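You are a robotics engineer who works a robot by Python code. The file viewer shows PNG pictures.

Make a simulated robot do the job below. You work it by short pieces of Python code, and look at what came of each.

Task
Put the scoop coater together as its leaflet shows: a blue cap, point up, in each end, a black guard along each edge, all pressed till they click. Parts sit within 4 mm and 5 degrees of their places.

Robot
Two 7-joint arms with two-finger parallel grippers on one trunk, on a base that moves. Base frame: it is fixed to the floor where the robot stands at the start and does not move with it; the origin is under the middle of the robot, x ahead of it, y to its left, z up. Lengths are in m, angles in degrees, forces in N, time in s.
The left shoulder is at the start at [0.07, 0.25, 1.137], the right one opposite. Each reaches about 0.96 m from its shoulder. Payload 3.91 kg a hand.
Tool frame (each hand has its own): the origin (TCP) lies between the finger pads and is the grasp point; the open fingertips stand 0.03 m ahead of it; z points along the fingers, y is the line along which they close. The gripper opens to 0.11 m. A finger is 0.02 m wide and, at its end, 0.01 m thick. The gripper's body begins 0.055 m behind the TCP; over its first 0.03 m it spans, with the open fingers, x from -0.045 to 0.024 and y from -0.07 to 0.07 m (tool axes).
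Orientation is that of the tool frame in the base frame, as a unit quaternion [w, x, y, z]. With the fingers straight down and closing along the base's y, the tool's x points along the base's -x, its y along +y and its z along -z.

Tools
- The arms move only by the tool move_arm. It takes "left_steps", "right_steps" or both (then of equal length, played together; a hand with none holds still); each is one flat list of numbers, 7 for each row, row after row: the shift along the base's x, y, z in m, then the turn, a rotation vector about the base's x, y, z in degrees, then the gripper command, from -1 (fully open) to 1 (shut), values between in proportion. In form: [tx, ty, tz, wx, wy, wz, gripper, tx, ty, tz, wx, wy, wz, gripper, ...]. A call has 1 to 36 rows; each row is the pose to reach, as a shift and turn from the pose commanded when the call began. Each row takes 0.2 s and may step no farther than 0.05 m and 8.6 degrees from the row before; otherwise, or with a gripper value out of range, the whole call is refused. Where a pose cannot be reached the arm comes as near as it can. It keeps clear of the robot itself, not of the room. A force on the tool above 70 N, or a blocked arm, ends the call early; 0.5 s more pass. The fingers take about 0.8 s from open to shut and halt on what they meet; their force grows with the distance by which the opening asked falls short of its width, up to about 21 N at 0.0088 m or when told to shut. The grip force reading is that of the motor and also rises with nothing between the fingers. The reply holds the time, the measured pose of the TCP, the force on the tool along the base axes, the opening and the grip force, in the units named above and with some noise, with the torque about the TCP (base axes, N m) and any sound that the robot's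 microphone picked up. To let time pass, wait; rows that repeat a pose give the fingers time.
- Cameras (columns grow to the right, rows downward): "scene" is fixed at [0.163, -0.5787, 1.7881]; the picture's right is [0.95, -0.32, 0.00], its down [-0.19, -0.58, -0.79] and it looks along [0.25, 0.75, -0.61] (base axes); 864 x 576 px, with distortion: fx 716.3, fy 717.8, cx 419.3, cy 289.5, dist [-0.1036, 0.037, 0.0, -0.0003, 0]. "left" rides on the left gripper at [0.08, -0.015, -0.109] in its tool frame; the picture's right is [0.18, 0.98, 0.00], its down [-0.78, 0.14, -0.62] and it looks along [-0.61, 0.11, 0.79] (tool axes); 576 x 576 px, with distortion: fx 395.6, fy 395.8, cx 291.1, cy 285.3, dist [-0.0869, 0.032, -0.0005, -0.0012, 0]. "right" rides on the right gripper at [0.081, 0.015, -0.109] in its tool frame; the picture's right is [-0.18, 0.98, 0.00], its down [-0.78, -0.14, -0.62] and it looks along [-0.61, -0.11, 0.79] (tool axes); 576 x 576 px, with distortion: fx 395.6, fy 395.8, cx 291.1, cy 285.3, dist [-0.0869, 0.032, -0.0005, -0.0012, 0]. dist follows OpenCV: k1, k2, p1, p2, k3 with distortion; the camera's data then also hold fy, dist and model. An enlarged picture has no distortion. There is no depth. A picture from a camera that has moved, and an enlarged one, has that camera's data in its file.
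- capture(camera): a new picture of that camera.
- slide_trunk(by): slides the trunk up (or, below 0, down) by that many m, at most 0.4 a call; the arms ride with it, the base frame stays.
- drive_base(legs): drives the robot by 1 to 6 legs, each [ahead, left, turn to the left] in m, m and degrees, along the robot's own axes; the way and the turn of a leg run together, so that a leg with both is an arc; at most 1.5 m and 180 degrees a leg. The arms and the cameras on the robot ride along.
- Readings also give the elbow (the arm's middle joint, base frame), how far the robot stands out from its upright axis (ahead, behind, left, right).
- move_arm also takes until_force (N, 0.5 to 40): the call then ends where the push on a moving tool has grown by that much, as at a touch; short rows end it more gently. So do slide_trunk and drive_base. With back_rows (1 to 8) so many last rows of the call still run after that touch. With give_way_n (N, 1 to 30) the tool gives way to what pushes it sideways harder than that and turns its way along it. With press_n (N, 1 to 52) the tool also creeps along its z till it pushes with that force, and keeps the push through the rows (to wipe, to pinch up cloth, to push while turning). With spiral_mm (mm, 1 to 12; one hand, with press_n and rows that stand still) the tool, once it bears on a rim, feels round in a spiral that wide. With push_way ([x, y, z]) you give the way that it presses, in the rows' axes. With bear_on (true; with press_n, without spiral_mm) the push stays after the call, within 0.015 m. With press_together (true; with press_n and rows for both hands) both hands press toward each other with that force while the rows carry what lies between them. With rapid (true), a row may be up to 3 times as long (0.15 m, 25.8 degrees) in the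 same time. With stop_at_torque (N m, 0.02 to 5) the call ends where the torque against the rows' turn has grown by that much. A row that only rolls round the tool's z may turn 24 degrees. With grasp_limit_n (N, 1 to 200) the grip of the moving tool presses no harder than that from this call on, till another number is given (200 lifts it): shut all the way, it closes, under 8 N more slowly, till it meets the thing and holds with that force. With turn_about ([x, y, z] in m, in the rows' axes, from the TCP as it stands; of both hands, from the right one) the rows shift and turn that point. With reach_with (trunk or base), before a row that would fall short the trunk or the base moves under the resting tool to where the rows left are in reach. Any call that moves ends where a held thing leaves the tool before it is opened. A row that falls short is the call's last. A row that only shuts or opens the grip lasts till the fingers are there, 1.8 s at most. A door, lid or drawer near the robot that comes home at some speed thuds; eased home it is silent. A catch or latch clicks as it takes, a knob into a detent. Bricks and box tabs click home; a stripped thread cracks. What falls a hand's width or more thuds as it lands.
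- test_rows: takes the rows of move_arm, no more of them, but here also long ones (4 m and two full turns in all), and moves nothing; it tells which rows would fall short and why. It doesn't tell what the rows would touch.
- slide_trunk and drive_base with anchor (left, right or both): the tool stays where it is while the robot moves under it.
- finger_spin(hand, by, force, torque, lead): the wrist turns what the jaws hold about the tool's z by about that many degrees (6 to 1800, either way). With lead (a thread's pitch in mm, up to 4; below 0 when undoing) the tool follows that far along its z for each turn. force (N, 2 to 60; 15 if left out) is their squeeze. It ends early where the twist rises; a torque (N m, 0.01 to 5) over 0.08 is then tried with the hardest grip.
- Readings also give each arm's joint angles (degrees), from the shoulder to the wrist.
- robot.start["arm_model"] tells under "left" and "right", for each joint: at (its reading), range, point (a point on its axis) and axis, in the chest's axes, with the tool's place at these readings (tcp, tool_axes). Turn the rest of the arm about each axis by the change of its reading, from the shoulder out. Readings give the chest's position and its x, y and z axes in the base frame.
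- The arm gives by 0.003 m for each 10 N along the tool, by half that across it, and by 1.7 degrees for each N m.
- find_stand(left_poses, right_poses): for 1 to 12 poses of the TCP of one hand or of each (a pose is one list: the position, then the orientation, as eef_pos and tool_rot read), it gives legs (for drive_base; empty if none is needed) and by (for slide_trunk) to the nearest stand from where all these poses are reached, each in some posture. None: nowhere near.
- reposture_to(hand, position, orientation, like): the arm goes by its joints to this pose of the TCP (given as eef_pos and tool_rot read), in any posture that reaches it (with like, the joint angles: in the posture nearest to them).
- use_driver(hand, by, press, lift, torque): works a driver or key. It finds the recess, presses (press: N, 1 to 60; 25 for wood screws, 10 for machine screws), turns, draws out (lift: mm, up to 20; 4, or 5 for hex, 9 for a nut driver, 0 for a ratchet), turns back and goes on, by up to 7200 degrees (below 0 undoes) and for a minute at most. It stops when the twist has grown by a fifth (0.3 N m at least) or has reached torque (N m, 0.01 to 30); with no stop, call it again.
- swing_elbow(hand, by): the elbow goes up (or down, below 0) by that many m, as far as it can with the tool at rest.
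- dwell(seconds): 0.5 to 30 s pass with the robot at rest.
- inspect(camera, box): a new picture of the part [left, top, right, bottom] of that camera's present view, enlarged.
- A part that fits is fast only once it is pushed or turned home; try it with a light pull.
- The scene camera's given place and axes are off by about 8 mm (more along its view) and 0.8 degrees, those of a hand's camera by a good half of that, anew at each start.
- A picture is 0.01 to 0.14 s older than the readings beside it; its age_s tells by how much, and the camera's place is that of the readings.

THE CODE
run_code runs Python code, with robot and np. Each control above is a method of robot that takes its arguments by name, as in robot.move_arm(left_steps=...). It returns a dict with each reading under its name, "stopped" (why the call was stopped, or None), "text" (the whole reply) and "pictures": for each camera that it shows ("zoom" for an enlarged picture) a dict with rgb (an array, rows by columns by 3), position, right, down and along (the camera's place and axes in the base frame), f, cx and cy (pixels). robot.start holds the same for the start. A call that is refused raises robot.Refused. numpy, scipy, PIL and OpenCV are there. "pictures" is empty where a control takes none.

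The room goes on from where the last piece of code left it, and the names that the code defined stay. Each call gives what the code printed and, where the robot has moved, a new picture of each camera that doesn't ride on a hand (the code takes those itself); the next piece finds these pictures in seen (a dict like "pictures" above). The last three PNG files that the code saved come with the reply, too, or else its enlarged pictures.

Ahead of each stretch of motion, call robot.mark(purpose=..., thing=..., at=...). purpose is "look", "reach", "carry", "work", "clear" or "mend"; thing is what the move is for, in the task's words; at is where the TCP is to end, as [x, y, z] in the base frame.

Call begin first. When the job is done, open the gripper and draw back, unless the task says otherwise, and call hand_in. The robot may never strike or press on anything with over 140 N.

Request:
begin()

```text
The code runs in /workdir/runs/start0.
time: 0.0
left_eef_pos: [0.3916, 0.5724, 1.0648]
left_tool_rot: [-0.001, 0.0, 1.0, -0.001]
left_wrist_force: [0.2, 0.0, -0.3]
left_wrist_torque: [0.01, 0.0, 0.02]
left_finger_gap: 0.1102
left_finger_force: 0.1
left_joint angles: [-25.3, 82.2, 50.4, 111.5, 92.4, -115.6, 17.1]
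left_elbow: [0.0641, 0.6473, 1.0962]
right_eef_pos: [0.5746, 0.06, 1.1007]
right_tool_rot: [-0.001, 0.0, 1.0, -0.001]
right_wrist_force: [0.4, 0.3, -0.5]
right_wrist_torque: [0.0, -0.02, -0.01]
right_finger_gap: 0.1102
right_finger_force: 0.0
right_joint angles: [94.5, 6.7, -72.1, 81.9, -88.2, 108.7, -103.8]
right_elbow: [0.4722, -0.2776, 1.1736]
trunk travel left (down, up): [-0.572, 0.368]
robot x, y, heading: [-0.0013, 0.0049, -0.0]
stands out: [0.622, 0.29, 0.719, 0.35]
chest position: [0.0042, 0.003, 1.1366]
chest axes: [[1.0, 0.0, -0.0033], [0.0, 1.0, -0.0021], [0.0033, 0.0021, 1.0]]
at 0 s; pictures: scene
```

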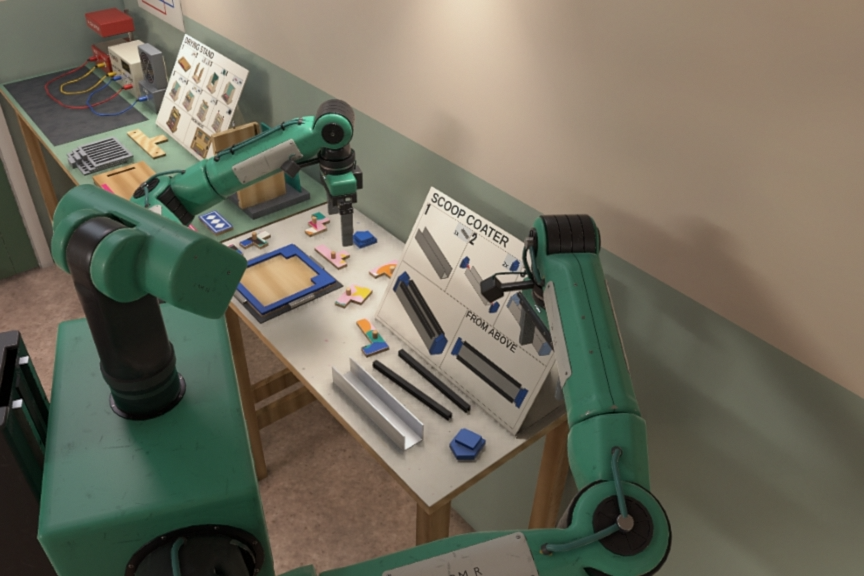

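```python
from PIL import Image
import cv2
print(robot.start.keys())
print(robot.start['arm_model'])
def save(p,name):
    Image.fromarray(np.asarray(p['rgb']).astype(np.uint8)).save(name)
r=robot.inspect(camera='scene',box=[370,180,580,440]); print({k:v for k,v in r['pictures']['zoom'].items() if k!='rgb'}); save(r['pictures']['zoom'],'a.png')
r=robot.capture(camera='left'); L0=r['pictures']['left']; save(L0,'b.png')
r=robot.capture(camera='right'); R0=r['pictures']['right']; save(R0,'c.png')
print({k:v for k,v in R0.items() if k!='rgb'})
```

```text
dict_keys(['stopped', 'text', 'time', 'left_eef_pos', 'left_tool_rot', 'left_wrist_force', 'left_wrist_torque', 'left_finger_gap', 'left_finger_force', 'left_joint angles', 'left_elbow', 'right_eef_pos', 'right_tool_rot', 'right_wrist_force', 'right_wrist_torque', 'right_finger_gap', 'right_finger_force', 'right_joint angles', 'right_elbow', 'trunk travel left (down, up)', 'robot x, y, heading', 'stands out', 'chest position', 'chest axes', 'pictures', 'arm_model'])
{'left': {'at': [-25.25, 82.19, 50.38, 111.53, 92.37, -115.62, 17.14], 'range': [[-66.0, 170.0], [-23.0, 147.0], [-147.0, 147.0], [2.0, 144.0], [-164.0, 164.0], [-115.0, 115.0], [-172.0, 172.0]], 'point': [[0.0663, 0.172, 0.0009], [0.0663, 0.2476, 0.0011], [0.0594, 0.3665, -0.0134], [0.0613, 0.646, -0.0389], [0.1685, 0.6336, 0.0136], [0.3847, 0.5664, 0.1234], [0.385, 0.5666, 0.0684]], 'axis': [[0.0, -1.0, -0.0021], [0.9058, 0.0009, -0.4236], [0.0576, -0.991, 0.121], [0.4301, -0.0848, -0.8988], [-0.8592, 0.2672, -0.4363], [-0.2947, -0.9556, -0.0049], [-0.0056, -0.0034, 1.0]], 'slides': [False, False, False, False, False, False, False], 'tcp': [0.3858, 0.567, -0.0666], 'tool_axes': [[-1.0, 0.0, -0.0056], [0.0, 1.0, 0.0034], [0.0056, 0.0034, -1.0]]}, 'right': {'at':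 [94.46, 6.69, -72.15, 81.86, -88.18, 108.7, -103.84], 'range': [[-66.0, 170.0], [-23.0, 147.0], [-147.0, 147.0], [2.0, 144.0], [-164.0, 164.0], [-115.0, 115.0], [-172.0, 172.0]], 'point': [[0.0663, -0.1768, 0.0002], [0.0663, -0.2524, 0.0], [0.1851, -0.2664, 0.0096], [0.464, -0.2802, 0.0384], [0.51, -0.1764, 0.0776], [0.5666, 0.0547, 0.1593], [0.5669, 0.0549, 0.1043]], 'axis': [[0.0, -1.0, -0.0021], [0.081, 0.0021, -0.9967], [0.9899, -0.1166, 0.0802], [-0.1127, -0.3065, 0.9452], [0.225, 0.9187, 0.3248], [-0.9709, 0.2394, -0.0046], [0.0055, 0.0032, -1.0]], 'slides': [False, False, False, False, False, False, False], 'tcp': [0.5676, 0.0553, -0.0307], 'tool_axes': [[-1.0, 0.0002, -0.0055], [0.0002, 1.0, 0.0032], [0.0055, 0.0032, -1.0]]}}
{'position': array([ 0.163 , -0.5787,  1.7881]), 'right': array([ 0.9488, -0.3158,  0.    ]), 'down': array([-0.1932, -0.5804, -0.7911]), 'along': array([ 0.2499,  0.7506, -0.6117]), 'f': 1575.8, 'cx': 307.8, 'cy': 242.2, 'age_s': 0.04}
{'position': array([0.4939, 0.0743, 1.21  ]), 'right': array([ 1.788e-01,  9.839e-01, -8.000e-04]), 'down': array([ 0.7763, -0.1405,  0.6146]), 'along': array([ 0.6045, -0.1105, -0.7889]), 'f': 395.6, 'cx': 291.1, 'cy': 285.3, 'fy': 395.8, 'dist': array([-0.0869,  0.032 , -0.0005, -0.0012,  0.    ]), 'model': 'radial', 'age_s': 0.052}
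at 0 s; pictures: a.png, b.png, c.png
```

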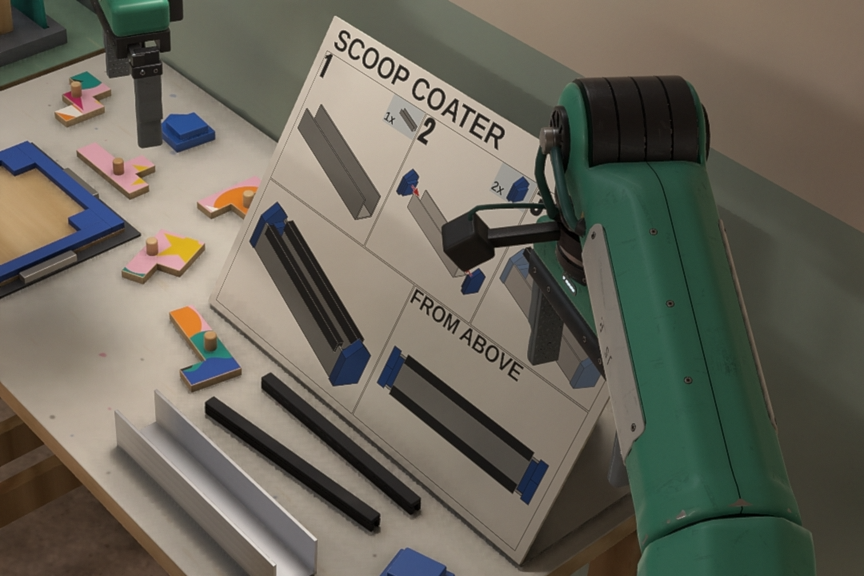

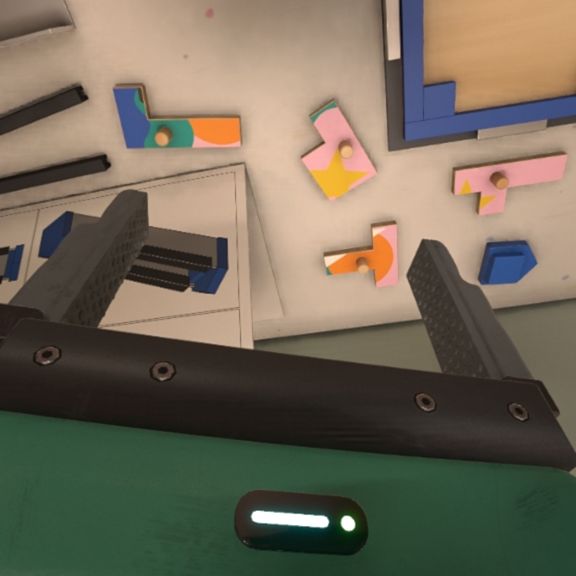

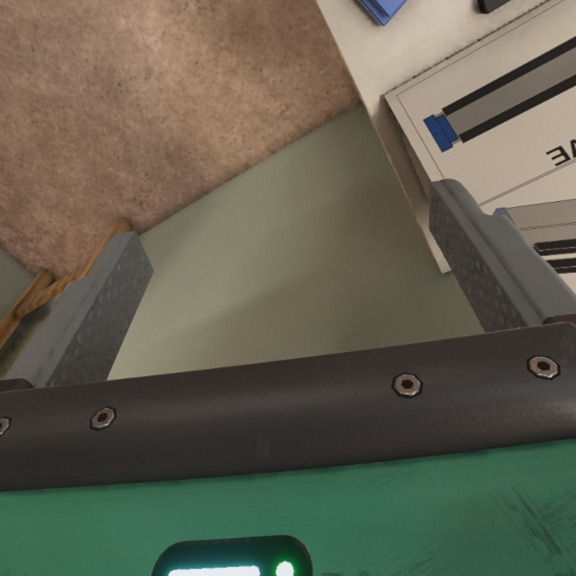

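```python
def insp(cam,box,name):
    r=robot.inspect(camera=cam,box=box); p=r['pictures']['zoom']; save(p,name); return p
Z1=insp('scene',[400,190,544,320],'a.png')
Z2=insp('scene',[380,260,560,420],'b.png')
Z3=insp('scene',[320,335,510,470],'c.png')
print(Z3['rgb'].shape,{k:v for k,v in Z3.items() if k!='rgb'})
```

```text
(576, 864, 3) {'position': array([ 0.163 , -0.5787,  1.7881]), 'right': array([ 0.9488, -0.3158,  0.    ]), 'down': array([-0.1932, -0.5804, -0.7911]), 'along': array([ 0.2499,  0.7506, -0.6117]), 'f': 3027.9, 'cx': 450.1, 'cy': -191.9, 'age_s': 0.04}
at 0 s; pictures: a.png, b.png, c.png
```

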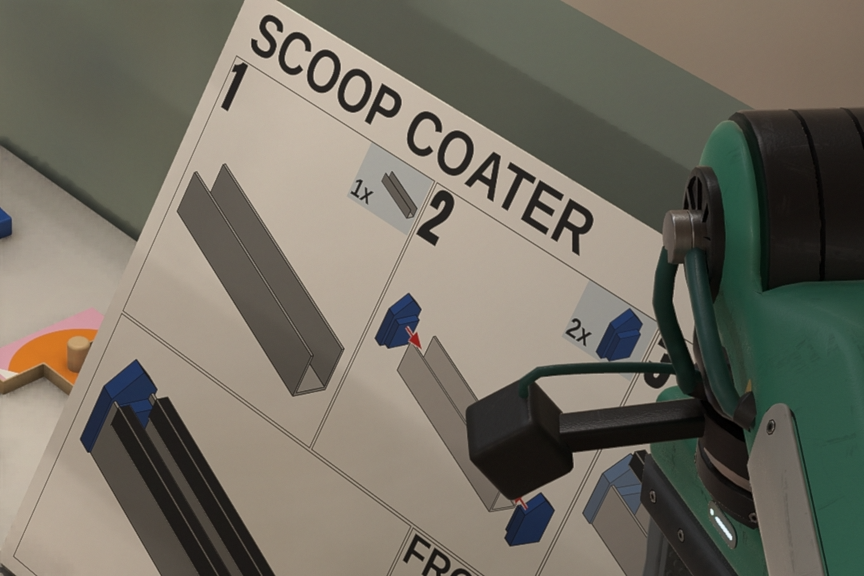

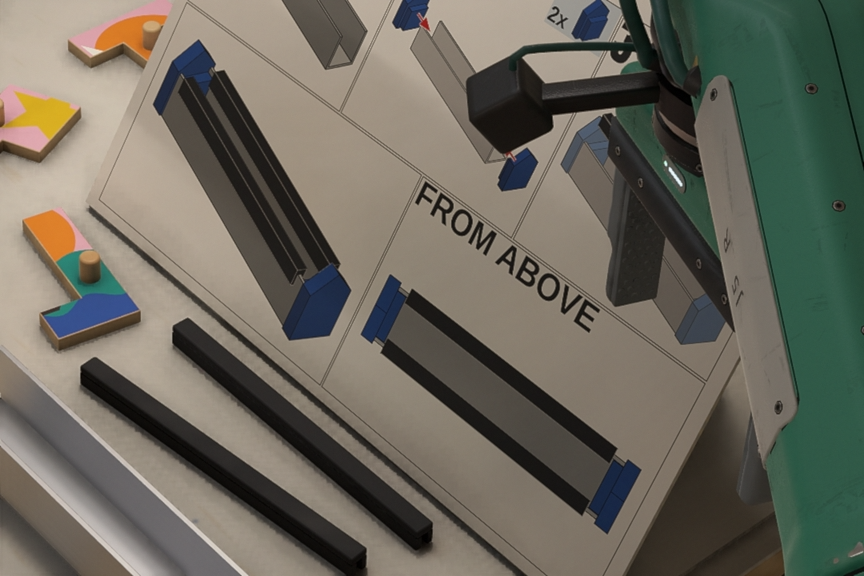

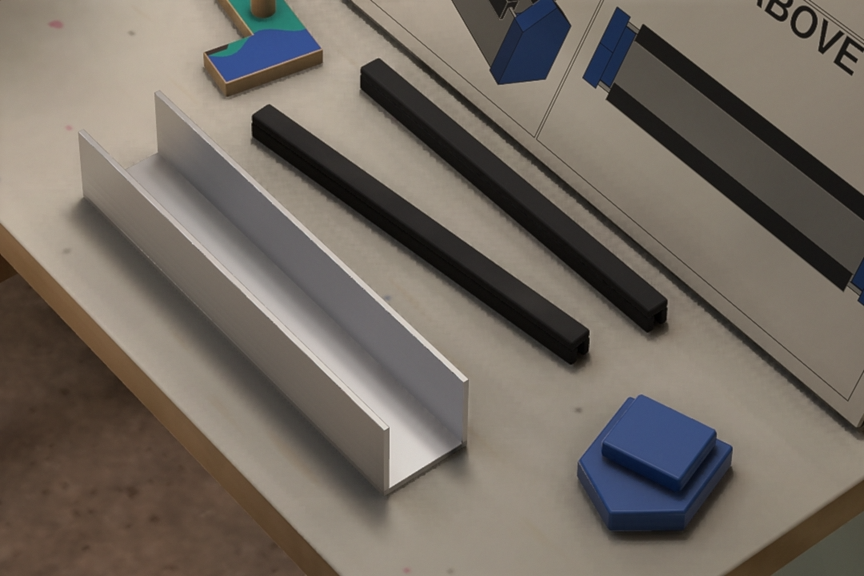

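```python
Z4=insp('scene',[425,395,505,470],'a.png')
Z5=insp('scene',[335,215,395,260],'b.png')
Z6=insp('left',[460,215,556,311],'c.png')
for Z in (Z4,Z5,Z6): print(Z['rgb'].shape,{k:v for k,v in Z.items() if k!='rgb'})
```

```text
(576, 864, 3) {'position': array([ 0.163 , -0.5787,  1.7881]), 'right': array([ 0.9488, -0.3158,  0.    ]), 'down': array([-0.1932, -0.5804, -0.7911]), 'along': array([ 0.2499,  0.7506, -0.6117]), 'f': 5424.4, 'cx': 83.2, 'cy': -799.1, 'age_s': 0.04}
(576, 864, 3) {'position': array([ 0.163 , -0.5787,  1.7881]), 'right': array([ 0.9488, -0.3158,  0.    ]), 'down': array([-0.1932, -0.5804, -0.7911]), 'along': array([ 0.2499,  0.7506, -0.6117]), 'f': 9160.3, 'cx': 1127.3, 'cy': 952.5, 'age_s': 0.04}
(576, 576, 3) {'position': array([0.3122, 0.5575, 1.1731]), 'right': array([-1.790e-01,  9.839e-01,  1.000e-04]), 'down': array([0.7764, 0.1411, 0.6143]), 'along': array([ 0.6043,  0.11  , -0.7892]), 'f': 2195.9, 'cx': -954.2, 'cy': 416.2, 'age_s': 0.043}
at 0 s; pictures: a.png, b.png, c.png
```

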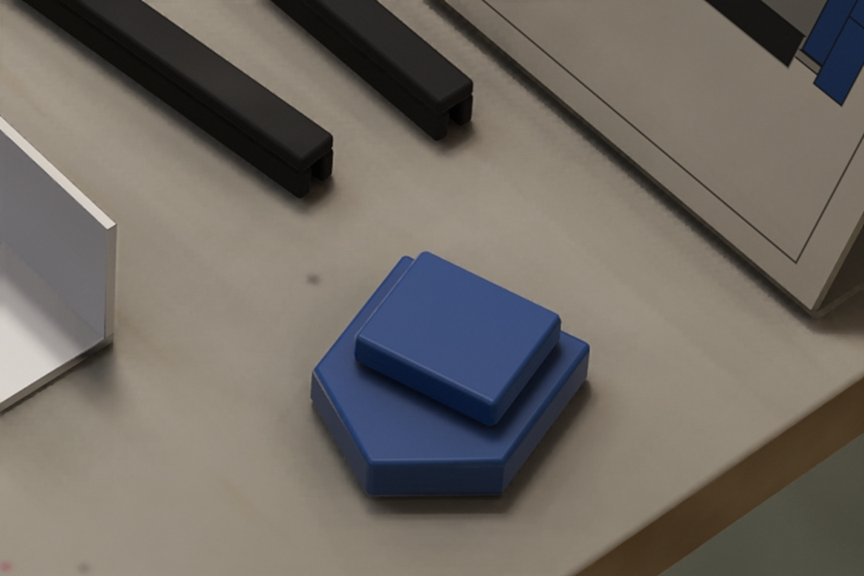

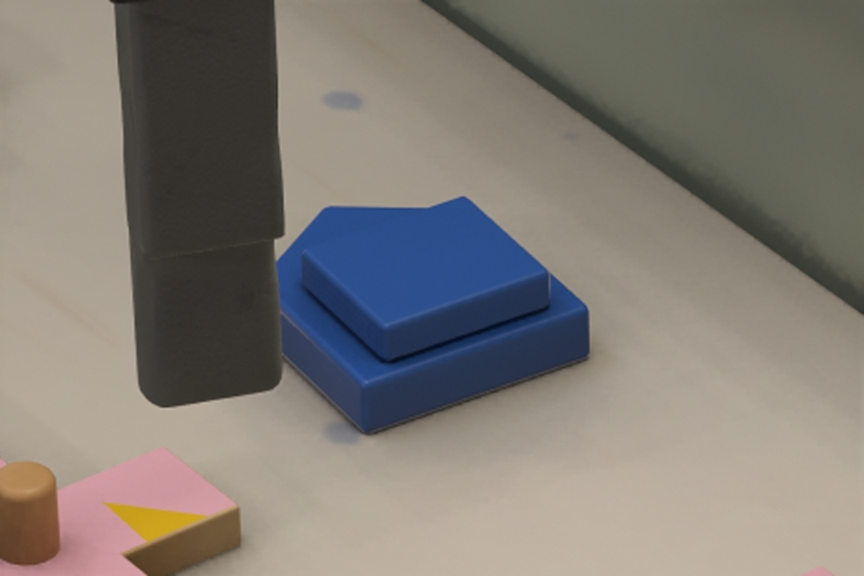

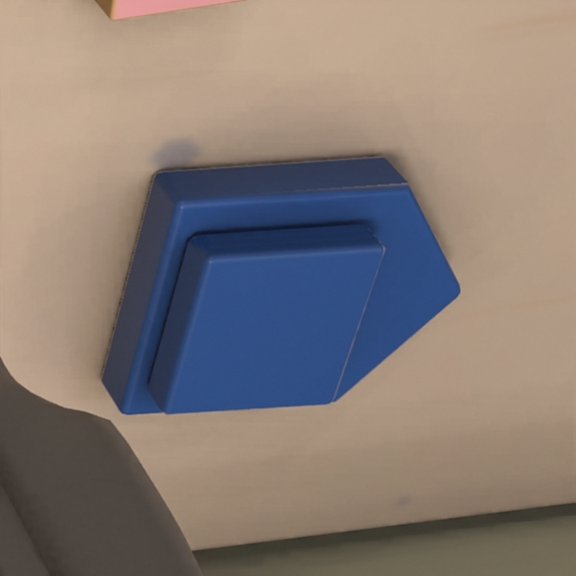

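```python
from scipy.spatial.transform import Rotation as Rot
np.set_printoptions(precision=4,suppress=True,linewidth=150)
def ray(p,u,v):
    fx=p['f']; fy=p.get('fy',fx)
    if 'dist' in p and p['dist'] is not None:
        K=np.array([[fx,0,p['cx']],[0,fy,p['cy']],[0,0,1]])
        x,y=cv2.undistortPointsIter(np.array([[[u,v]]],float),K,np.array(p['dist'],float),None,None,(3,50,1e-9))[0,0]
    else:
        x=(u-p['cx'])/fx; y=(v-p['cy'])/fy
    d=np.array(p['right'])*x+np.array(p['down'])*y+np.array(p['along'])
    return np.array(p['position'],float), d/np.linalg.norm(d)
def onz(p,u,v,z):
    o,d=ray(p,u,v); return o+d*(z-o[2])/d[2]
def proj(p,X):
    X=np.atleast_2d(np.array(X,float))-np.array(p['position'])
    c=np.stack([X@p['right'],X@p['down'],X@p['along']],1)
    x=c[:,0]/c[:,2]; y=c[:,1]/c[:,2]
    if 'dist' in p and p['dist'] is not None:
        k1,k2,p1,p2,k3=p['dist']; r2=x*x+y*y; s=1+k1*r2+k2*r2**2+k3*r2**3
        x,y=x*s+2*p1*x*y+p2*(r2+2*x*x), y*s+p1*(r2+2*y*y)+2*p2*x*y
    return np.stack([p['f']*x+p['cx'],p.get('fy',p['f'])*y+p['cy']],1)
def tri(*obs):
    A=np.zeros((3,3)); b=np.zeros(3); rs=[]
    for p,u,v in obs:
        o,d=ray(p,u,v); M=np.eye(3)-np.outer(d,d); A+=M; b+=M@o; rs.append((o,M))
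    X=np.linalg.solve(A,b)
    return X,[round(float(np.linalg.norm(M@(X-o))),4) for o,M in rs]
print('spot',tri((Z5,341,433),(Z6,176,153)))
print('spot2',tri((Z5,570,134),(Z6,402,502)))
print('tip top',tri((Z5,329,207),(Z6,459,291)))
print('corner top',tri((Z5,364,384),(Z6,181,207)))
print('corner bot',tri((Z5,366,433),(Z6,155,172)))
print('corner2 top',tri((Z5,588,309),(Z6,124,413)))
print('corner2 bot',tri((Z5,589,356),(Z6,103,378)))
print('plug a',tri((Z5,385,326),(Z6,210,253)))
print('plug b',tri((Z5,548,270),(Z6,167,412)))
print('plug c',tri((Z5,464,198),(Z6,334,401)))
print('plug d',tri((Z5,304,251),(Z6,384,246)))
S0=robot.start['pictures']['scene']
Z7=insp('left',[0,0,200,200],'a.png')
Z8=insp('right',[320,0,520,200],'b.png')
Z9=insp('scene',[320,320,430,400],'c.png')
```

```text
spot (array([0.4701, 0.7889, 0.8355]), [0.0056, 0.0056])
spot2 (array([0.5339, 0.866 , 0.8415]), [0.0049, 0.0049])
tip top (array([0.4812, 0.8417, 0.8501]), [0.0049, 0.0049])
corner top (array([0.4744, 0.7868, 0.8471]), [0.0057, 0.0057])
corner bot (array([0.4742, 0.7867, 0.8361]), [0.0056, 0.0056])
corner2 top (array([0.5192, 0.7983, 0.847 ]), [0.0051, 0.0051])
corner2 bot (array([0.5192, 0.7987, 0.8361]), [0.005, 0.005])
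plug a (array([0.4789, 0.7906, 0.8557]), [0.0046, 0.0046])
plug b (array([0.5118, 0.7991, 0.8563]), [0.0048, 0.0048])
plug c (array([0.5033, 0.8263, 0.8574]), [0.005, 0.005])
plug d (array([0.4709, 0.8174, 0.8575]), [0.005, 0.005])
at 0 s; pictures: a.png, b.png, c.png
```

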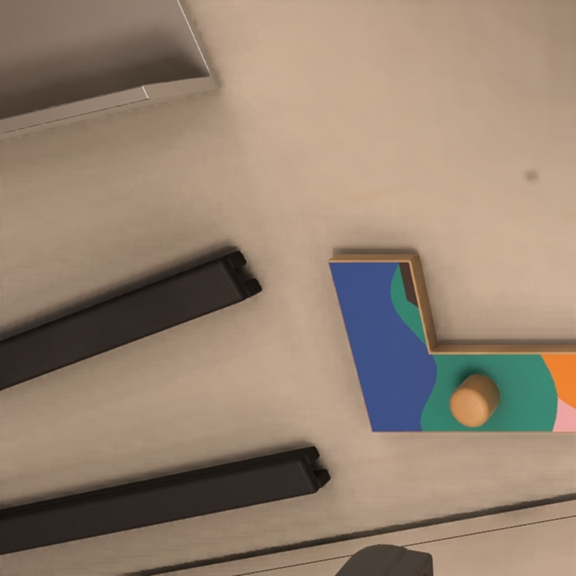

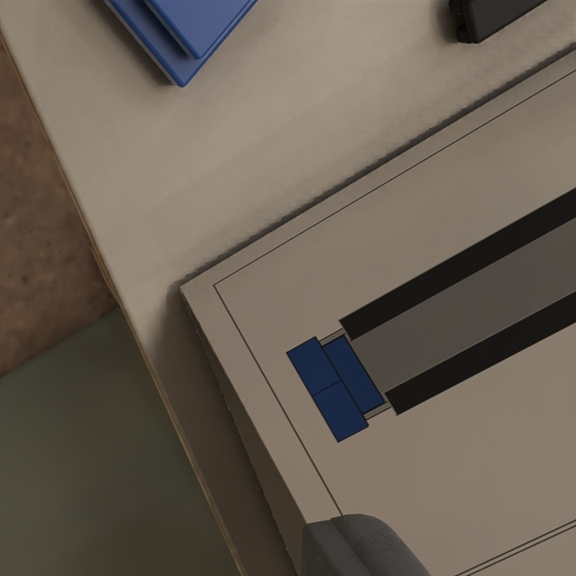

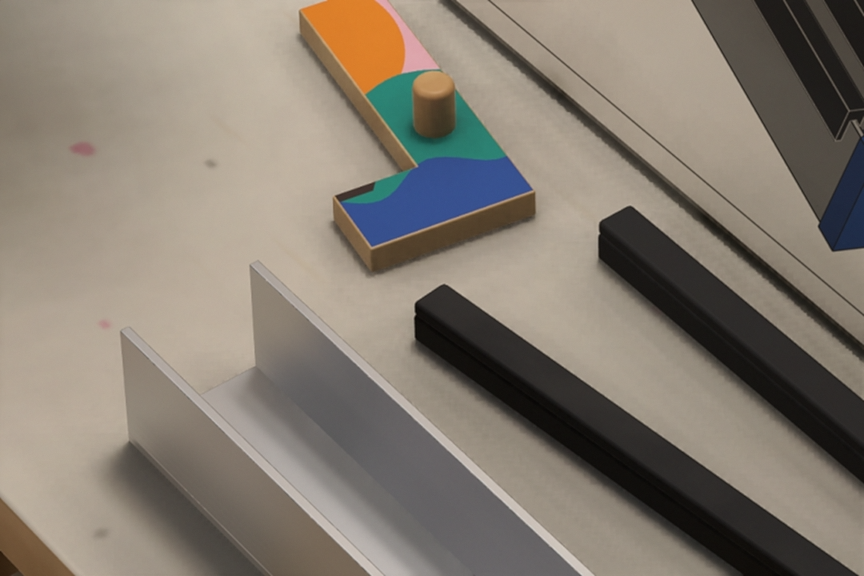

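```python
print('dot',tri((Z9,210,163),(Z7,531,175)))
print('pz corner top',tri((Z9,372,248),(Z7,330,262)))
print('pz corner top2',tri((Z9,534,190),(Z7,372,432)))
print('chan top far',tri((Z9,255,263),(Z7,146,92)))
print('chan floor far',tri((Z9,256,367),(Z7,209,76)))
print('cap corner',tri((Z4,588,344),(Z8,183,86)))
print('plug corner',tri((Z4,560,317),(Z8,198,60)))
print('leaf corner',tri((Z4,816,308),(Z8,181,288)))
zt=0.836
for n,(p,u,v) in dict(nb_L=(Z3,388,493),nb_R=(Z3,467,445),fb_L=(Z3,84,198)).items(): print(n,onz(p,u,v,zt))
for h in (0.034,0.036,0.038,0.04,0.042):
    print(h,[onz(Z3,u,v,zt+h) for u,v in ((386,430),(465,379),(82,131),(158,92))])
for h in (0.012,):
    print('g1',[onz(Z3,u,v,zt+h) for u,v in ((252,113),(270,104),(573,344),(589,332))])
    print('g2',[onz(Z3,u,v,zt+h) for u,v in ((361,67),(379,58),(651,310),(667,300))])
print('g bottom',[onz(Z4,u,v,zt) for u,v in ((302,198),(333,175),(440,141),(472,120))])
print('g top',[onz(Z4,u,v,zt+.013) for u,v in ((301,157),(333,137),(441,102),(473,82))])
print('cap top',[onz(Z4,u,v,zt+.011) for u,v in ((404,256),(589,344),(502,461),(368,461),(313,371))])
print('cap bot',[onz(Z4,u,v,zt) for u,v in ((589,377),(501,495),(367,496),(311,403))])
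print('plug top',[onz(Z4,u,v,zt+.02) for u,v in ((424,251),(561,316),(494,404),(356,337))])
print('leaflet',[onz(S0,u,v,zt) for u,v in ((376,320),(516,435))])
print('table',[onz(S0,u,v,zt) for u,v in ((431,507),(228,303),(566,412),(355,208))])
```

```text
dot (array([0.3633, 0.4846, 0.8266]), [0.0058, 0.0058])
pz corner top (array([0.395 , 0.4292, 0.8343]), [0.0053, 0.0053])
pz corner top2 (array([0.443 , 0.4375, 0.8353]), [0.0051, 0.0051])
chan top far (array([0.3569, 0.4007, 0.8645]), [0.0051, 0.0051])
chan floor far (array([0.3553, 0.3997, 0.8283]), [0.0057, 0.0057])
cap corner (array([0.5264, 0.1438, 0.8468]), [0.004, 0.004])
plug corner (array([0.5203, 0.1467, 0.8547]), [0.004, 0.004])
leaf corner (array([0.5808, 0.1415, 0.8426]), [0.0036, 0.0036])
nb_L [0.3879 0.1749 0.836 ]
nb_R [0.4255 0.1882 0.836 ]
fb_L [0.3102 0.374  0.836 ]
0.034 [array([0.3885, 0.178 , 0.87  ]), array([0.4262, 0.1931, 0.87  ]), array([0.3133, 0.3803, 0.87  ]), array([0.3507, 0.394 , 0.87  ])]
0.036 [array([0.388 , 0.1763, 0.872 ]), array([0.4257, 0.1914, 0.872 ]), array([0.313 , 0.3782, 0.872 ]), array([0.3503, 0.3919, 0.872 ])]
0.038 [array([0.3875, 0.1747, 0.874 ]), array([0.4251, 0.1897, 0.874 ]), array([0.3126, 0.3762, 0.874 ]), array([0.3499, 0.3897, 0.874 ])]
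0.04 [array([0.387, 0.173, 0.876]), array([0.4245, 0.1881, 0.876 ]), array([0.3123, 0.3741, 0.876 ]), array([0.3495, 0.3876, 0.876 ])]
0.042 [array([0.3865, 0.1714, 0.878 ]), array([0.4239, 0.1864, 0.878 ]), array([0.312, 0.372, 0.878]), array([0.3491, 0.3855, 0.878 ])]
g1 [array([0.3919, 0.3906, 0.848 ]), array([0.4012, 0.3937, 0.848 ]), array([0.4809, 0.2155, 0.848 ]), array([0.4895, 0.2196, 0.848 ])]
g2 [array([0.4473, 0.4042, 0.848 ]), array([0.4569, 0.4074, 0.848 ]), array([0.5184, 0.223 , 0.848 ]), array([0.5268, 0.2261, 0.848 ])]
g bottom [array([0.4807, 0.215 , 0.836 ]), array([0.49  , 0.2194, 0.836 ]), array([0.5175, 0.2214, 0.836 ]), array([0.5271, 0.2251, 0.836 ])]
g top [array([0.4805, 0.216 , 0.849 ]), array([0.4896, 0.2194, 0.849 ]), array([0.5173, 0.2217, 0.849 ]), array([0.5267, 0.2252, 0.849 ])]
cap top [array([0.493 , 0.1823, 0.847 ]), array([0.5229, 0.1453, 0.847 ]), array([0.4922, 0.121 , 0.847 ]), array([0.4645, 0.1302, 0.847 ]), array([0.4618, 0.1575, 0.847 ])]
cap bot [array([0.5234, 0.145 , 0.836 ]), array([0.4924, 0.1205, 0.836 ]), array([0.4644, 0.1295, 0.836 ]), array([0.4617, 0.1577, 0.836 ])]
plug top [array([0.4946, 0.1749, 0.856 ]), array([0.5166, 0.1477, 0.856 ]), array([0.4933, 0.1294, 0.856 ]), array([0.4713, 0.1565, 0.856 ])]
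leaflet [array([0.4349, 0.5205, 0.836 ]), array([0.581 , 0.1471, 0.836 ])]
table [array([0.3933, 0.0546, 0.836 ]), array([0.1494, 0.674 , 0.836 ]), array([0.6882, 0.167 , 0.836 ]), array([0.5034, 0.9635, 0.836 ])]
at 0 s; pictures: none, as the robot has not moved
```

```python
ZLa=insp('left',[60,170,180,290],'t1.png')
ZLb=insp('left',[385,220,505,340],'t2.png')
ZRa=insp('right',[60,210,180,330],'t3.png')
ZRb=insp('right',[405,160,525,280],'t4.png')
def side(ps,name,gain=1.0):
    ims=[np.asarray(p['rgb'] if isinstance(p,dict) else p).astype(float) for p in ps]
    im=np.concatenate(ims,1); im=255*(im/255)**(1/gain)
    Image.fromarray(im.clip(0,255).astype(np.uint8)).save(name)
side([ZLa,ZLb],'a.png',1.4); side([ZRa,ZRb],'b.png',1.4)
ZS1=insp('scene',[290,130,400,255],'t5.png'); side([ZS1],'c.png',1.4)
```

```text
at 0 s; pictures: b.png, t5.png, c.png
```

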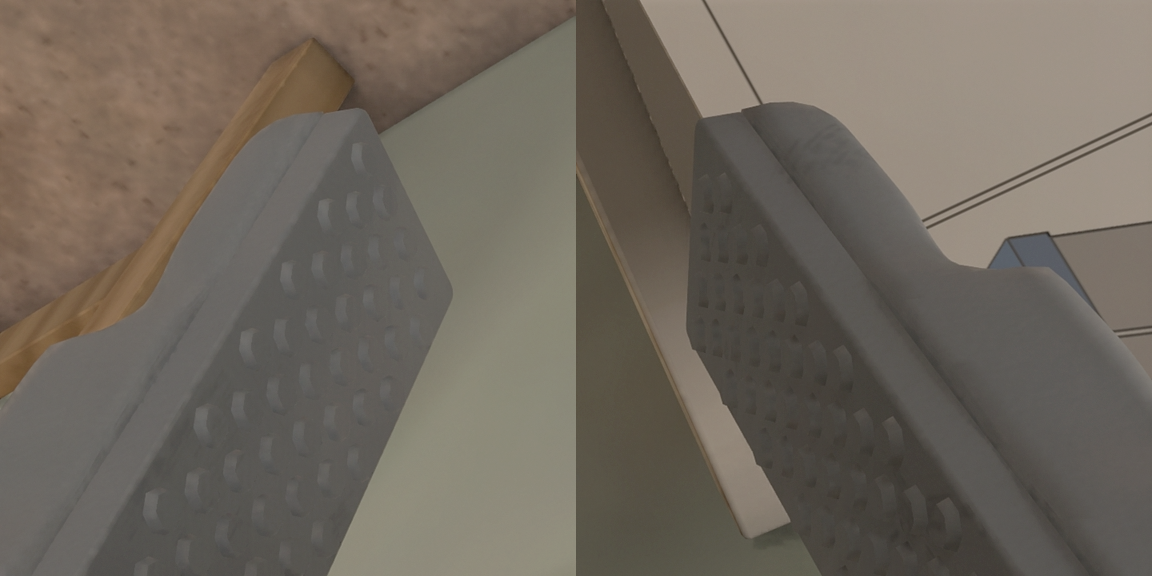

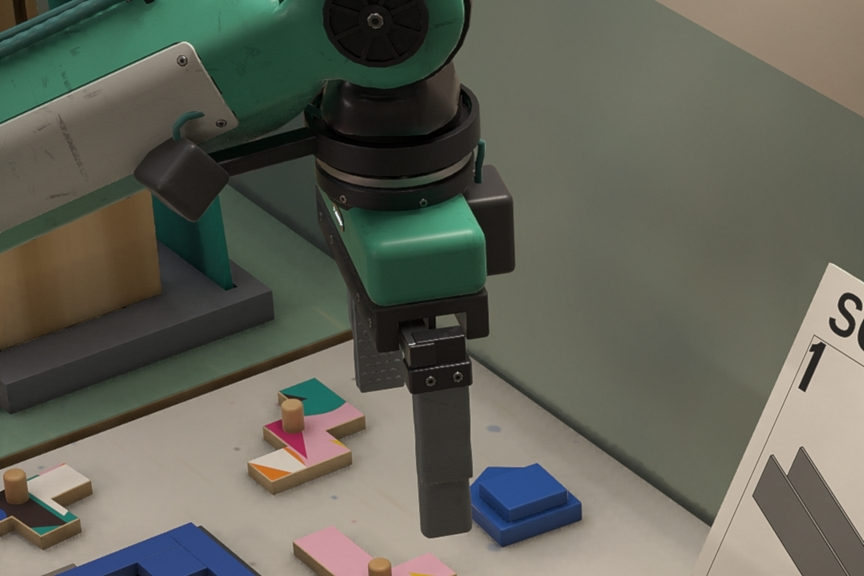

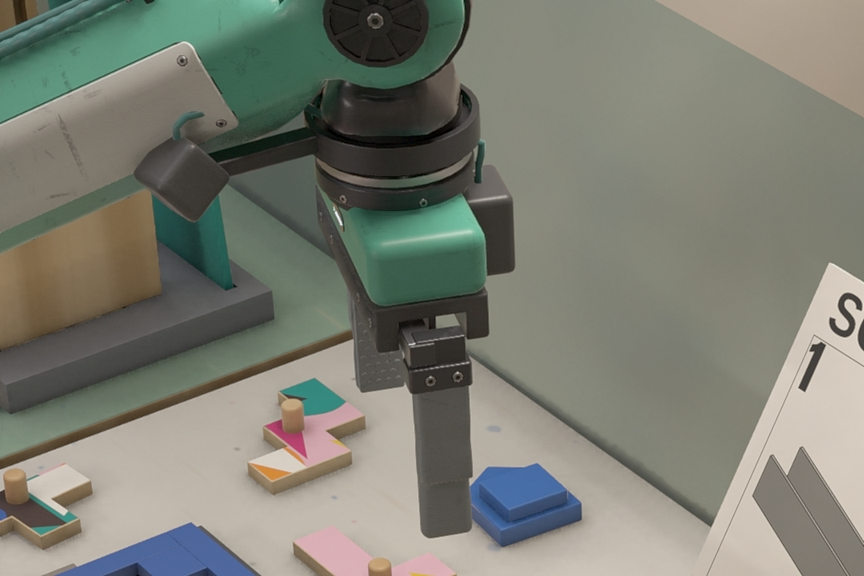

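View /workdir/runs/start0/a.png

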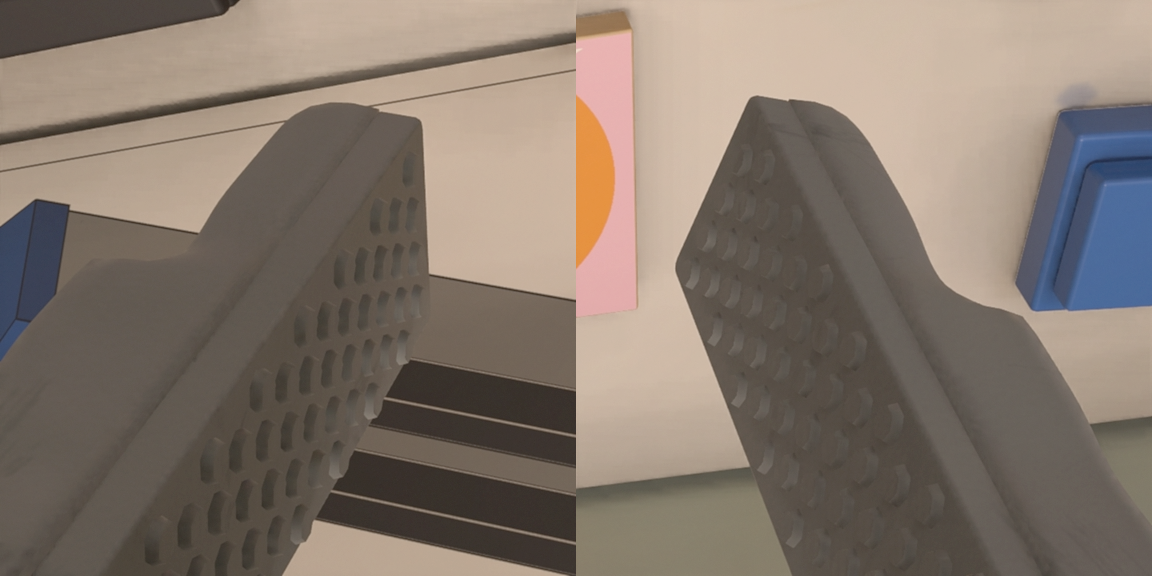

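```python
def insp(cam,box,name=None):
    r=robot.inspect(camera=cam,box=[int(round(b)) for b in box]); p=r['pictures']['zoom']
    p['cam']=cam; p['r']={k:v for k,v in r.items() if k not in('pictures',)}
    if name: save(p,name)
    return p
def Rq(q): return Rot.from_quat([q[1],q[2],q[3],q[0]]).as_matrix()
def qR(R):
    q=Rot.from_matrix(R).as_quat(); return [q[3],q[0],q[1],q[2]]
st=robot.start
for h,(A,B) in dict(left=(ZLa,ZLb),right=(ZRa,ZRb)).items():
    P=np.array(st[h+'_eef_pos']); R=Rq(st[h+'_tool_rot'])
    print(h,'cam in tool',R.T@(A['position']-P),R.T@A['right'],R.T@A['down'],R.T@A['along'])
    for Z,s in((A,-1),(B,1)):
        print(proj(Z,[P+R@np.array([x,s*0.0551,0.03]) for x in(0.01,-0.01)]))
P=np.array(st['left_eef_pos']); R=Rq(st['left_tool_rot'])
print(proj(Z5,[P+R@np.array([x,-0.065,0.03]) for x in(0.01,-0.01)]))
print(proj(ZS1,[P+R@np.array(x) for x in([0.01,0.055,0.03],[0.08,-0.015,-0.109],[0,0,-0.19])]))
Zx=insp('scene',[190,110,420,270],'b.png'); print(Zx['r'])
```

```text
left cam in tool [ 0.0796 -0.0151 -0.1081] [ 0.179   0.9839 -0.0017] [-0.7752  0.1399 -0.6161] [-0.6059  0.1116  0.7878]
[[445.0722  96.1283]
 [453.2839 306.5157]]
[[210.8347  69.0693]
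 [127.1356 250.954 ]]
right cam in tool [ 0.0809  0.0141 -0.1092] [-0.1788  0.9839 -0.0015] [-0.7751 -0.1417 -0.6159] [-0.6061 -0.1089  0.7879]
[[458.8369 123.0331]
 [540.6686 302.6587]]
[[117.7457 152.5892]
 [109.4611 358.0146]]
[[193.5696 424.1357]
 [327.2369 399.8368]]
[[374.1109 396.3638]
 [210.9938 209.619 ]
 [389.8815 -29.43  ]]
{'stopped': None, 'text': '3.54 times; it has an f, cx and cy of its own', '3.54 times; it has an f, cx and cy of its own': ''}
at 0 s; pictures: b.png
```

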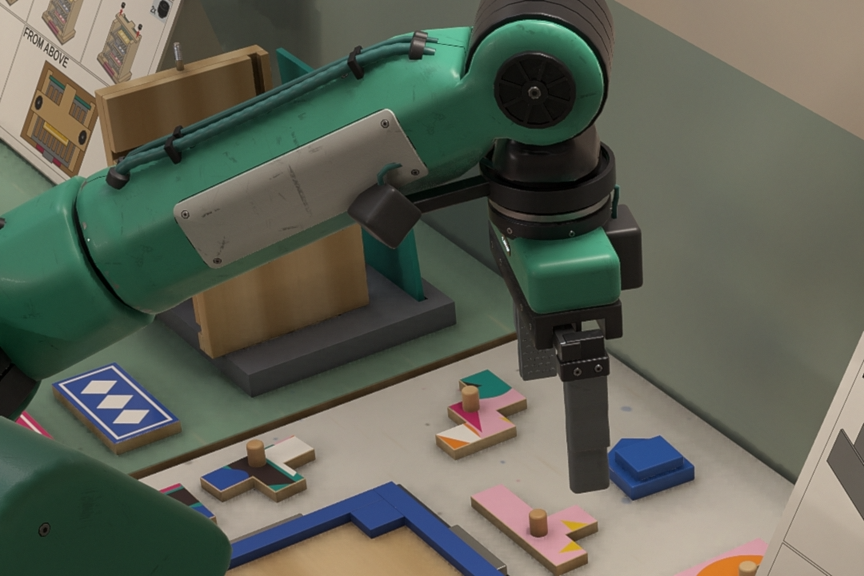

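```python
from scipy.optimize import least_squares
for Z in (Z1,Z2,Z3,Z4,Z5,Z9,ZS1,S0): Z['cam']='scene'
for Z in (Z6,Z7,ZLa,ZLb,L0): Z['cam']='left'
for Z in (Z8,ZRa,ZRb,R0): Z['cam']='right'
for Z in (Z6,Z7,ZLa,ZLb,L0,Z8,ZRa,ZRb,R0): print(Z['position'],Z['along'],Z['right'])
ZA=insp('left',[170,0,420,250]); ZB=insp('scene',[230,225,410,345]); ZC=insp('left',[376,50,576,250])
side([ZA,ZC],'a.png'); save(ZB,'b.png')
```

```text
[0.3122 0.5575 1.1731] [ 0.6043  0.11   -0.7892] [-0.179   0.9839  0.0001]
[0.3122 0.5575 1.1731] [ 0.6043  0.11   -0.7892] [-0.179   0.9839  0.0001]
[0.3122 0.5575 1.1731] [ 0.6043  0.11   -0.7892] [-0.179   0.9839  0.0001]
[0.3122 0.5575 1.1731] [ 0.6043  0.11   -0.7892] [-0.179   0.9839  0.0001]
[0.3122 0.5575 1.1731] [ 0.6043  0.11   -0.7892] [-0.179   0.9839  0.0001]
[0.4939 0.0743 1.21  ] [ 0.6045 -0.1105 -0.7889] [ 0.1788  0.9839 -0.0008]
[0.4939 0.0743 1.21  ] [ 0.6045 -0.1105 -0.7889] [ 0.1788  0.9839 -0.0008]
[0.4939 0.0743 1.21  ] [ 0.6045 -0.1105 -0.7889] [ 0.1788  0.9839 -0.0008]
[0.4939 0.0743 1.21  ] [ 0.6045 -0.1105 -0.7889] [ 0.1788  0.9839 -0.0008]
at 0 s; pictures: a.png, b.png
```

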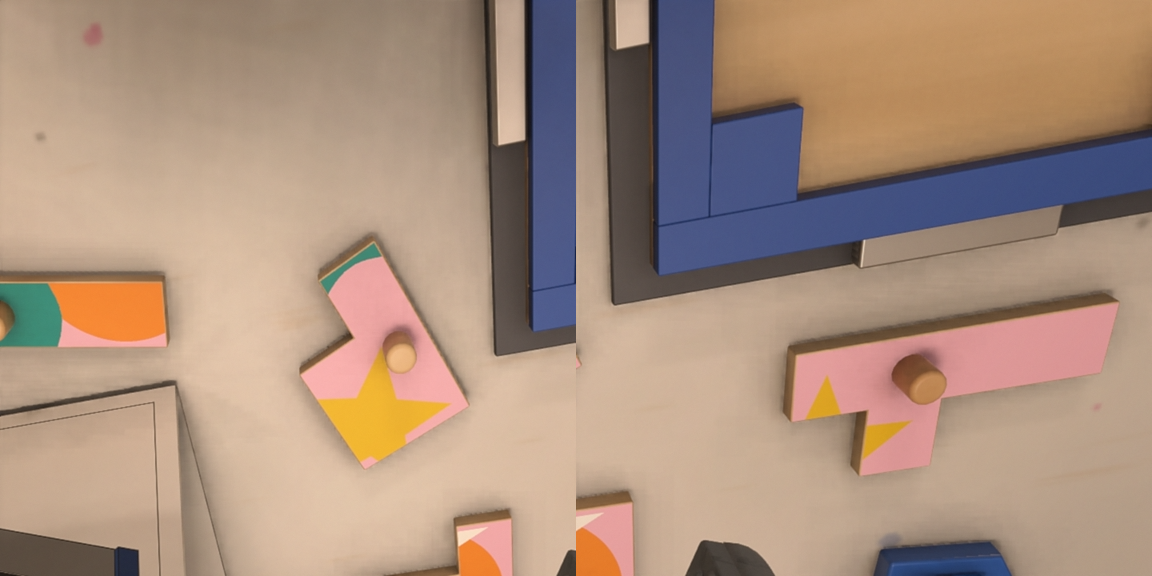

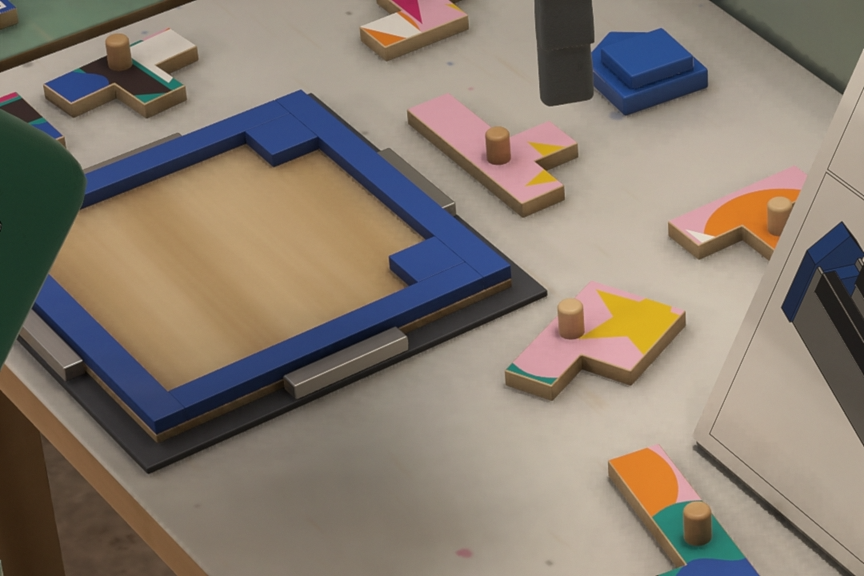

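```python
CAL={c:np.zeros(6) for c in('scene','left','right')}
def cor(p,cal=None,extra=None):
    c=(cal or CAL)[p['cam']]
    if extra is not None: c=c+extra
    R=np.stack([p['right'],p['down'],p['along']],1)
    U,_,Vt=np.linalg.svd(R); R=U@Vt
    q=dict(p); q['position']=np.array(p['position'])+R@c[:3]
    R=R@Rot.from_rotvec(c[3:]).as_matrix()
    q['right'],q['down'],q['along']=R[:,0],R[:,1],R[:,2]
    return q
OBS={ # name:(group,[(pic,u,v)])
'spot':('t',[(Z5,341,433),(Z6,176,153)]),
'spot2':('t',[(Z5,570,134),(Z6,402,502)]),
'dot':('t',[(Z9,210,163),(Z7,531,175)]),
'red':('t',[(Z9,82,149),(ZA,93,34)]),
'red2':('t',[(ZB,451,64),(ZC,521,407)]),
'gr2':('t',[(ZB,365,133),(ZC,567,223)]),
'p1':('p',[(Z9,372,248),(Z7,330,262)]),
'p2':('p',[(Z9,535,190),(Z7,372,432)]),
'p3':('p',[(ZB,608,461),(ZA,164,282)]),
'p4':('p',[(ZB,505,371),(ZA,375,241)]),
'p5':('p',[(ZB,686,311),(ZA,366,468)]),
'p6':('p',[(ZB,594,281),(ZA,468,405)]),
'p7':('p',[(ZB,523,203),(ZC,220,353)]),
'p8':('p',[(ZB,407,108),(ZC,542,301)]),
'p9':('p',[(ZB,578,143),(ZC,284,474)]),
'c1':('c',[(Z5,329,207),(Z6,459,291)]),
'c2':('c',[(Z5,364,384),(Z6,181,207)]),
'c3':('c',[(Z5,588,309),(Z6,124,413)]),
'c4':('c',[(Z4,588,344),(Z8,183,86)]),
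'g1':('g',[(Z5,385,326),(Z6,210,253)]),
'g2':('g',[(Z5,548,270),(Z6,167,412)]),
'g3':('g',[(Z4,560,317),(Z8,198,60)]),
'ch1':(None,[(Z9,255,263),(Z7,146,92)]),
'ch2':(None,[(Z9,256,367),(Z7,209,76)]),
'lf1':('l',[(Z4,816,308),(Z8,181,288)]),
'lf2':('l',[(ZB,694,440),(ZA,175,385)]),
'tray':(None,[(ZB,547,291),(ZC,38,305)]),
}
FIX=[] # (pic,u,v,world point,sigma m)
def toolpt(st,h,x): return np.array(st[h+'_eef_pos'])+Rq(st[h+'_tool_rot'])@np.array(x)
NOM={'left':(np.array([0.080,-0.0147,-0.1088]),),'right':(np.array([0.0805,0.0147,-0.1088]),)}
for h,Z,s,pts in (('left',ZLa,-1,((422,119),(430,322))),('left',ZLb,1,((177,95),(99,268))),('right',ZRa,-1,((365,107),(454,294))),('right',ZRb,1,((120,119),(110,330)))):
    for x,(u,v) in zip((0.01,-0.01),pts): FIX.append((Z,u,v,toolpt(st,h,[x,s*0.0551,0.03]),0.0007))
FIX.append((Z5,215,401,toolpt(st,'left',[0,-0.065,0.029]),0.0015))
def BA(verbose=True):
    global CAL,PTS,GZ,EXT
    names=list(OBS); groups=sorted({g for g,_ in OBS.values() if g})
    key=lambda p:(p['cam'],)+tuple(np.round(p['position'],4))
    keys=sorted({key(p) for _,o in OBS.values() for p,_,_ in o if p['cam']!='scene'})
    X0={n:(tri(*[(cor(p),u,v) for p,u,v in OBS[n][1]])[0]) for n in names}
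    x0=np.concatenate([CAL[c] for c in('scene','left','right')]+[np.zeros(6*len(keys))]+[[np.mean([X0[n][2] for n in names if OBS[n][0]==g])] for g in groups]+[X0[n] for n in names])
    def unpack(x):
        cal=dict(scene=x[:6],left=x[6:12],right=x[12:18]); i=18
        ext={k:x[i+6*j:i+6*j+6] for j,k in enumerate(keys)}; i+=6*len(keys)
        gz=dict(zip(groups,x[i:i+len(groups)])); i+=len(groups)
        return cal,ext,gz,dict(zip(names,x[i:].reshape(-1,3)))
    def res(x,show=False):
        cal,ext,gz,X=unpack(x); r=[]; cache={}
        def C(p):
            if id(p) not in cache: cache[id(p)]=cor(p,cal,ext.get(key(p)))
            return cache[id(p)]
        r+=list(cal['scene']/np.array([.006,.006,.012,.01,.01,.01]))
        for c in('left','right'): r+=list(cal[c]/np.array([.003,.003,.006,.006,.006,.006]))
        for k in keys: r+=list(ext[k]/np.array([.0003]*3+[.001]*3))
        for n in names:
            g,o=OBS[n]
            if g: r.append((X[n][2]-gz[g])/0.0002)
            es=[]
            for p,u,v in o:
                q=C(p); d=(X[n]-q['position'])@q['along']; e=(proj(q,X[n])[0]-[u,v])*d/q['f']
                r+=list(e/0.0004); es.append(np.linalg.norm(e)*1000)
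            if show: print(n,X[n],np.round(es,2))
        for p,u,v,W,s in FIX:
            q=C(p); d=(W-q['position'])@q['along']; e=(proj(q,W)[0]-[u,v])*d/q['f']; r+=list(e/s)
            if show: print('fix',p['cam'],e*1000)
        return np.array(r)
    s=least_squares(res,x0,x_scale=0.001,loss='soft_l1',f_scale=2)
    CAL,EXT,GZ,PTS=unpack(s.x)
    if verbose: res(s.x,True)
    sd=np.sqrt(np.diag(np.linalg.inv(s.jac.T@s.jac))); c,_,g,_=unpack(sd)
    print(CAL); print('sd',c); print(GZ,g)
BA()
```

```text
spot [0.4787 0.8047 0.8177] [0.51 0.3 ]
spot2 [0.5482 0.8927 0.8178] [0.3  0.23]
dot [0.3662 0.4836 0.8178] [0.1  0.09]
red [0.3329 0.5005 0.8178] [0.12 0.1 ]
red2 [0.414  0.8525 0.8179] [14.64  1.46]
gr2 [0.3549 0.8276 0.8177] [0.5  0.29]
p1 [0.3986 0.4268 0.8257] [0.09 0.08]
p2 [0.4481 0.4357 0.8257] [0.34 0.2 ]
p3 [0.4051 0.5325 0.8256] [0.2  0.12]
p4 [0.3764 0.6081 0.8256] [0.11 0.08]
p5 [0.4661 0.6268 0.8256] [0.52 0.5 ]
p6 [0.431  0.6617 0.8256] [0.56 0.56]
p7 [0.4138 0.7328 0.8257] [0.56 0.55]
p8 [0.3776 0.8296 0.8257] [0.58 0.32]
p9 [0.4518 0.7753 0.8256] [0.44 0.37]
c1 [0.4925 0.866  0.8274] [0.09 0.07]
c2 [0.484  0.8046 0.8275] [0.55 0.62]
c3 [0.5308 0.817  0.8274] [0.31 0.26]
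c4 [0.5386 0.1496 0.8275] [0.13 0.11]
g1 [0.4888 0.8089 0.8363] [0.34 0.34]
g2 [0.5236 0.8186 0.8363] [0.08 0.09]
g3 [0.5322 0.1521 0.8363] [0.22 0.18]
ch1 [0.3595 0.3973 0.8572] [0.02 0.01]
ch2 [0.3579 0.3964 0.8204] [0.18 0.16]
lf1 [0.5958 0.1487 0.8205] [0.33 0.28]
lf2 [0.4463 0.5408 0.8205] [0.14 0.15]
tray [0.4103 0.6681 0.8201] [0.18 0.16]
fix left [ 0.0999 -0.2537]
fix left [0.1518 0.1817]
fix left [ 0.1236 -0.4228]
fix left [-0.1278  0.2268]
fix right [ 0.0305 -0.2395]
fix right [0.4803 0.3042]
fix right [-0.4002 -0.4858]
fix right [-0.3815  0.4171]
fix scene [ 0.1411 -2.3531]
{'scene': array([-0.0018,  0.0101, -0.0171,  0.0054,  0.0079, -0.0093]), 'left': array([ 0.0022,  0.0002, -0.0011,  0.0108,  0.0011, -0.0025]), 'right': array([0.0022, 0.0005, 0.0105, 0.0005, 0.0102, 0.0046])}
sd {'scene': array([0.0042, 0.0033, 0.0052, 0.0021, 0.0031, 0.0028]), 'left': array([0.0008, 0.0009, 0.001 , 0.0044, 0.0035, 0.0026]), 'right': array([0.0013, 0.0009, 0.001 , 0.0051, 0.0072, 0.0044])}
{'c': np.float64(0.8274475201092506), 'g': np.float64(0.8363299557007385), 'l': np.float64(0.8204746037551567), 'p': np.float64(0.8256463875079532), 't': np.float64(0.8177688783035182)} {'c': np.float64(0.0016476449437487454), 'g': np.float64(0.0016445513539347682), 'l': np.float64(0.001571823344803359), 'p': np.float64(0.0014807062894172248), 't': np.float64(0.001530536962533419)}
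at 0 s; pictures: none, as the robot has not moved
```

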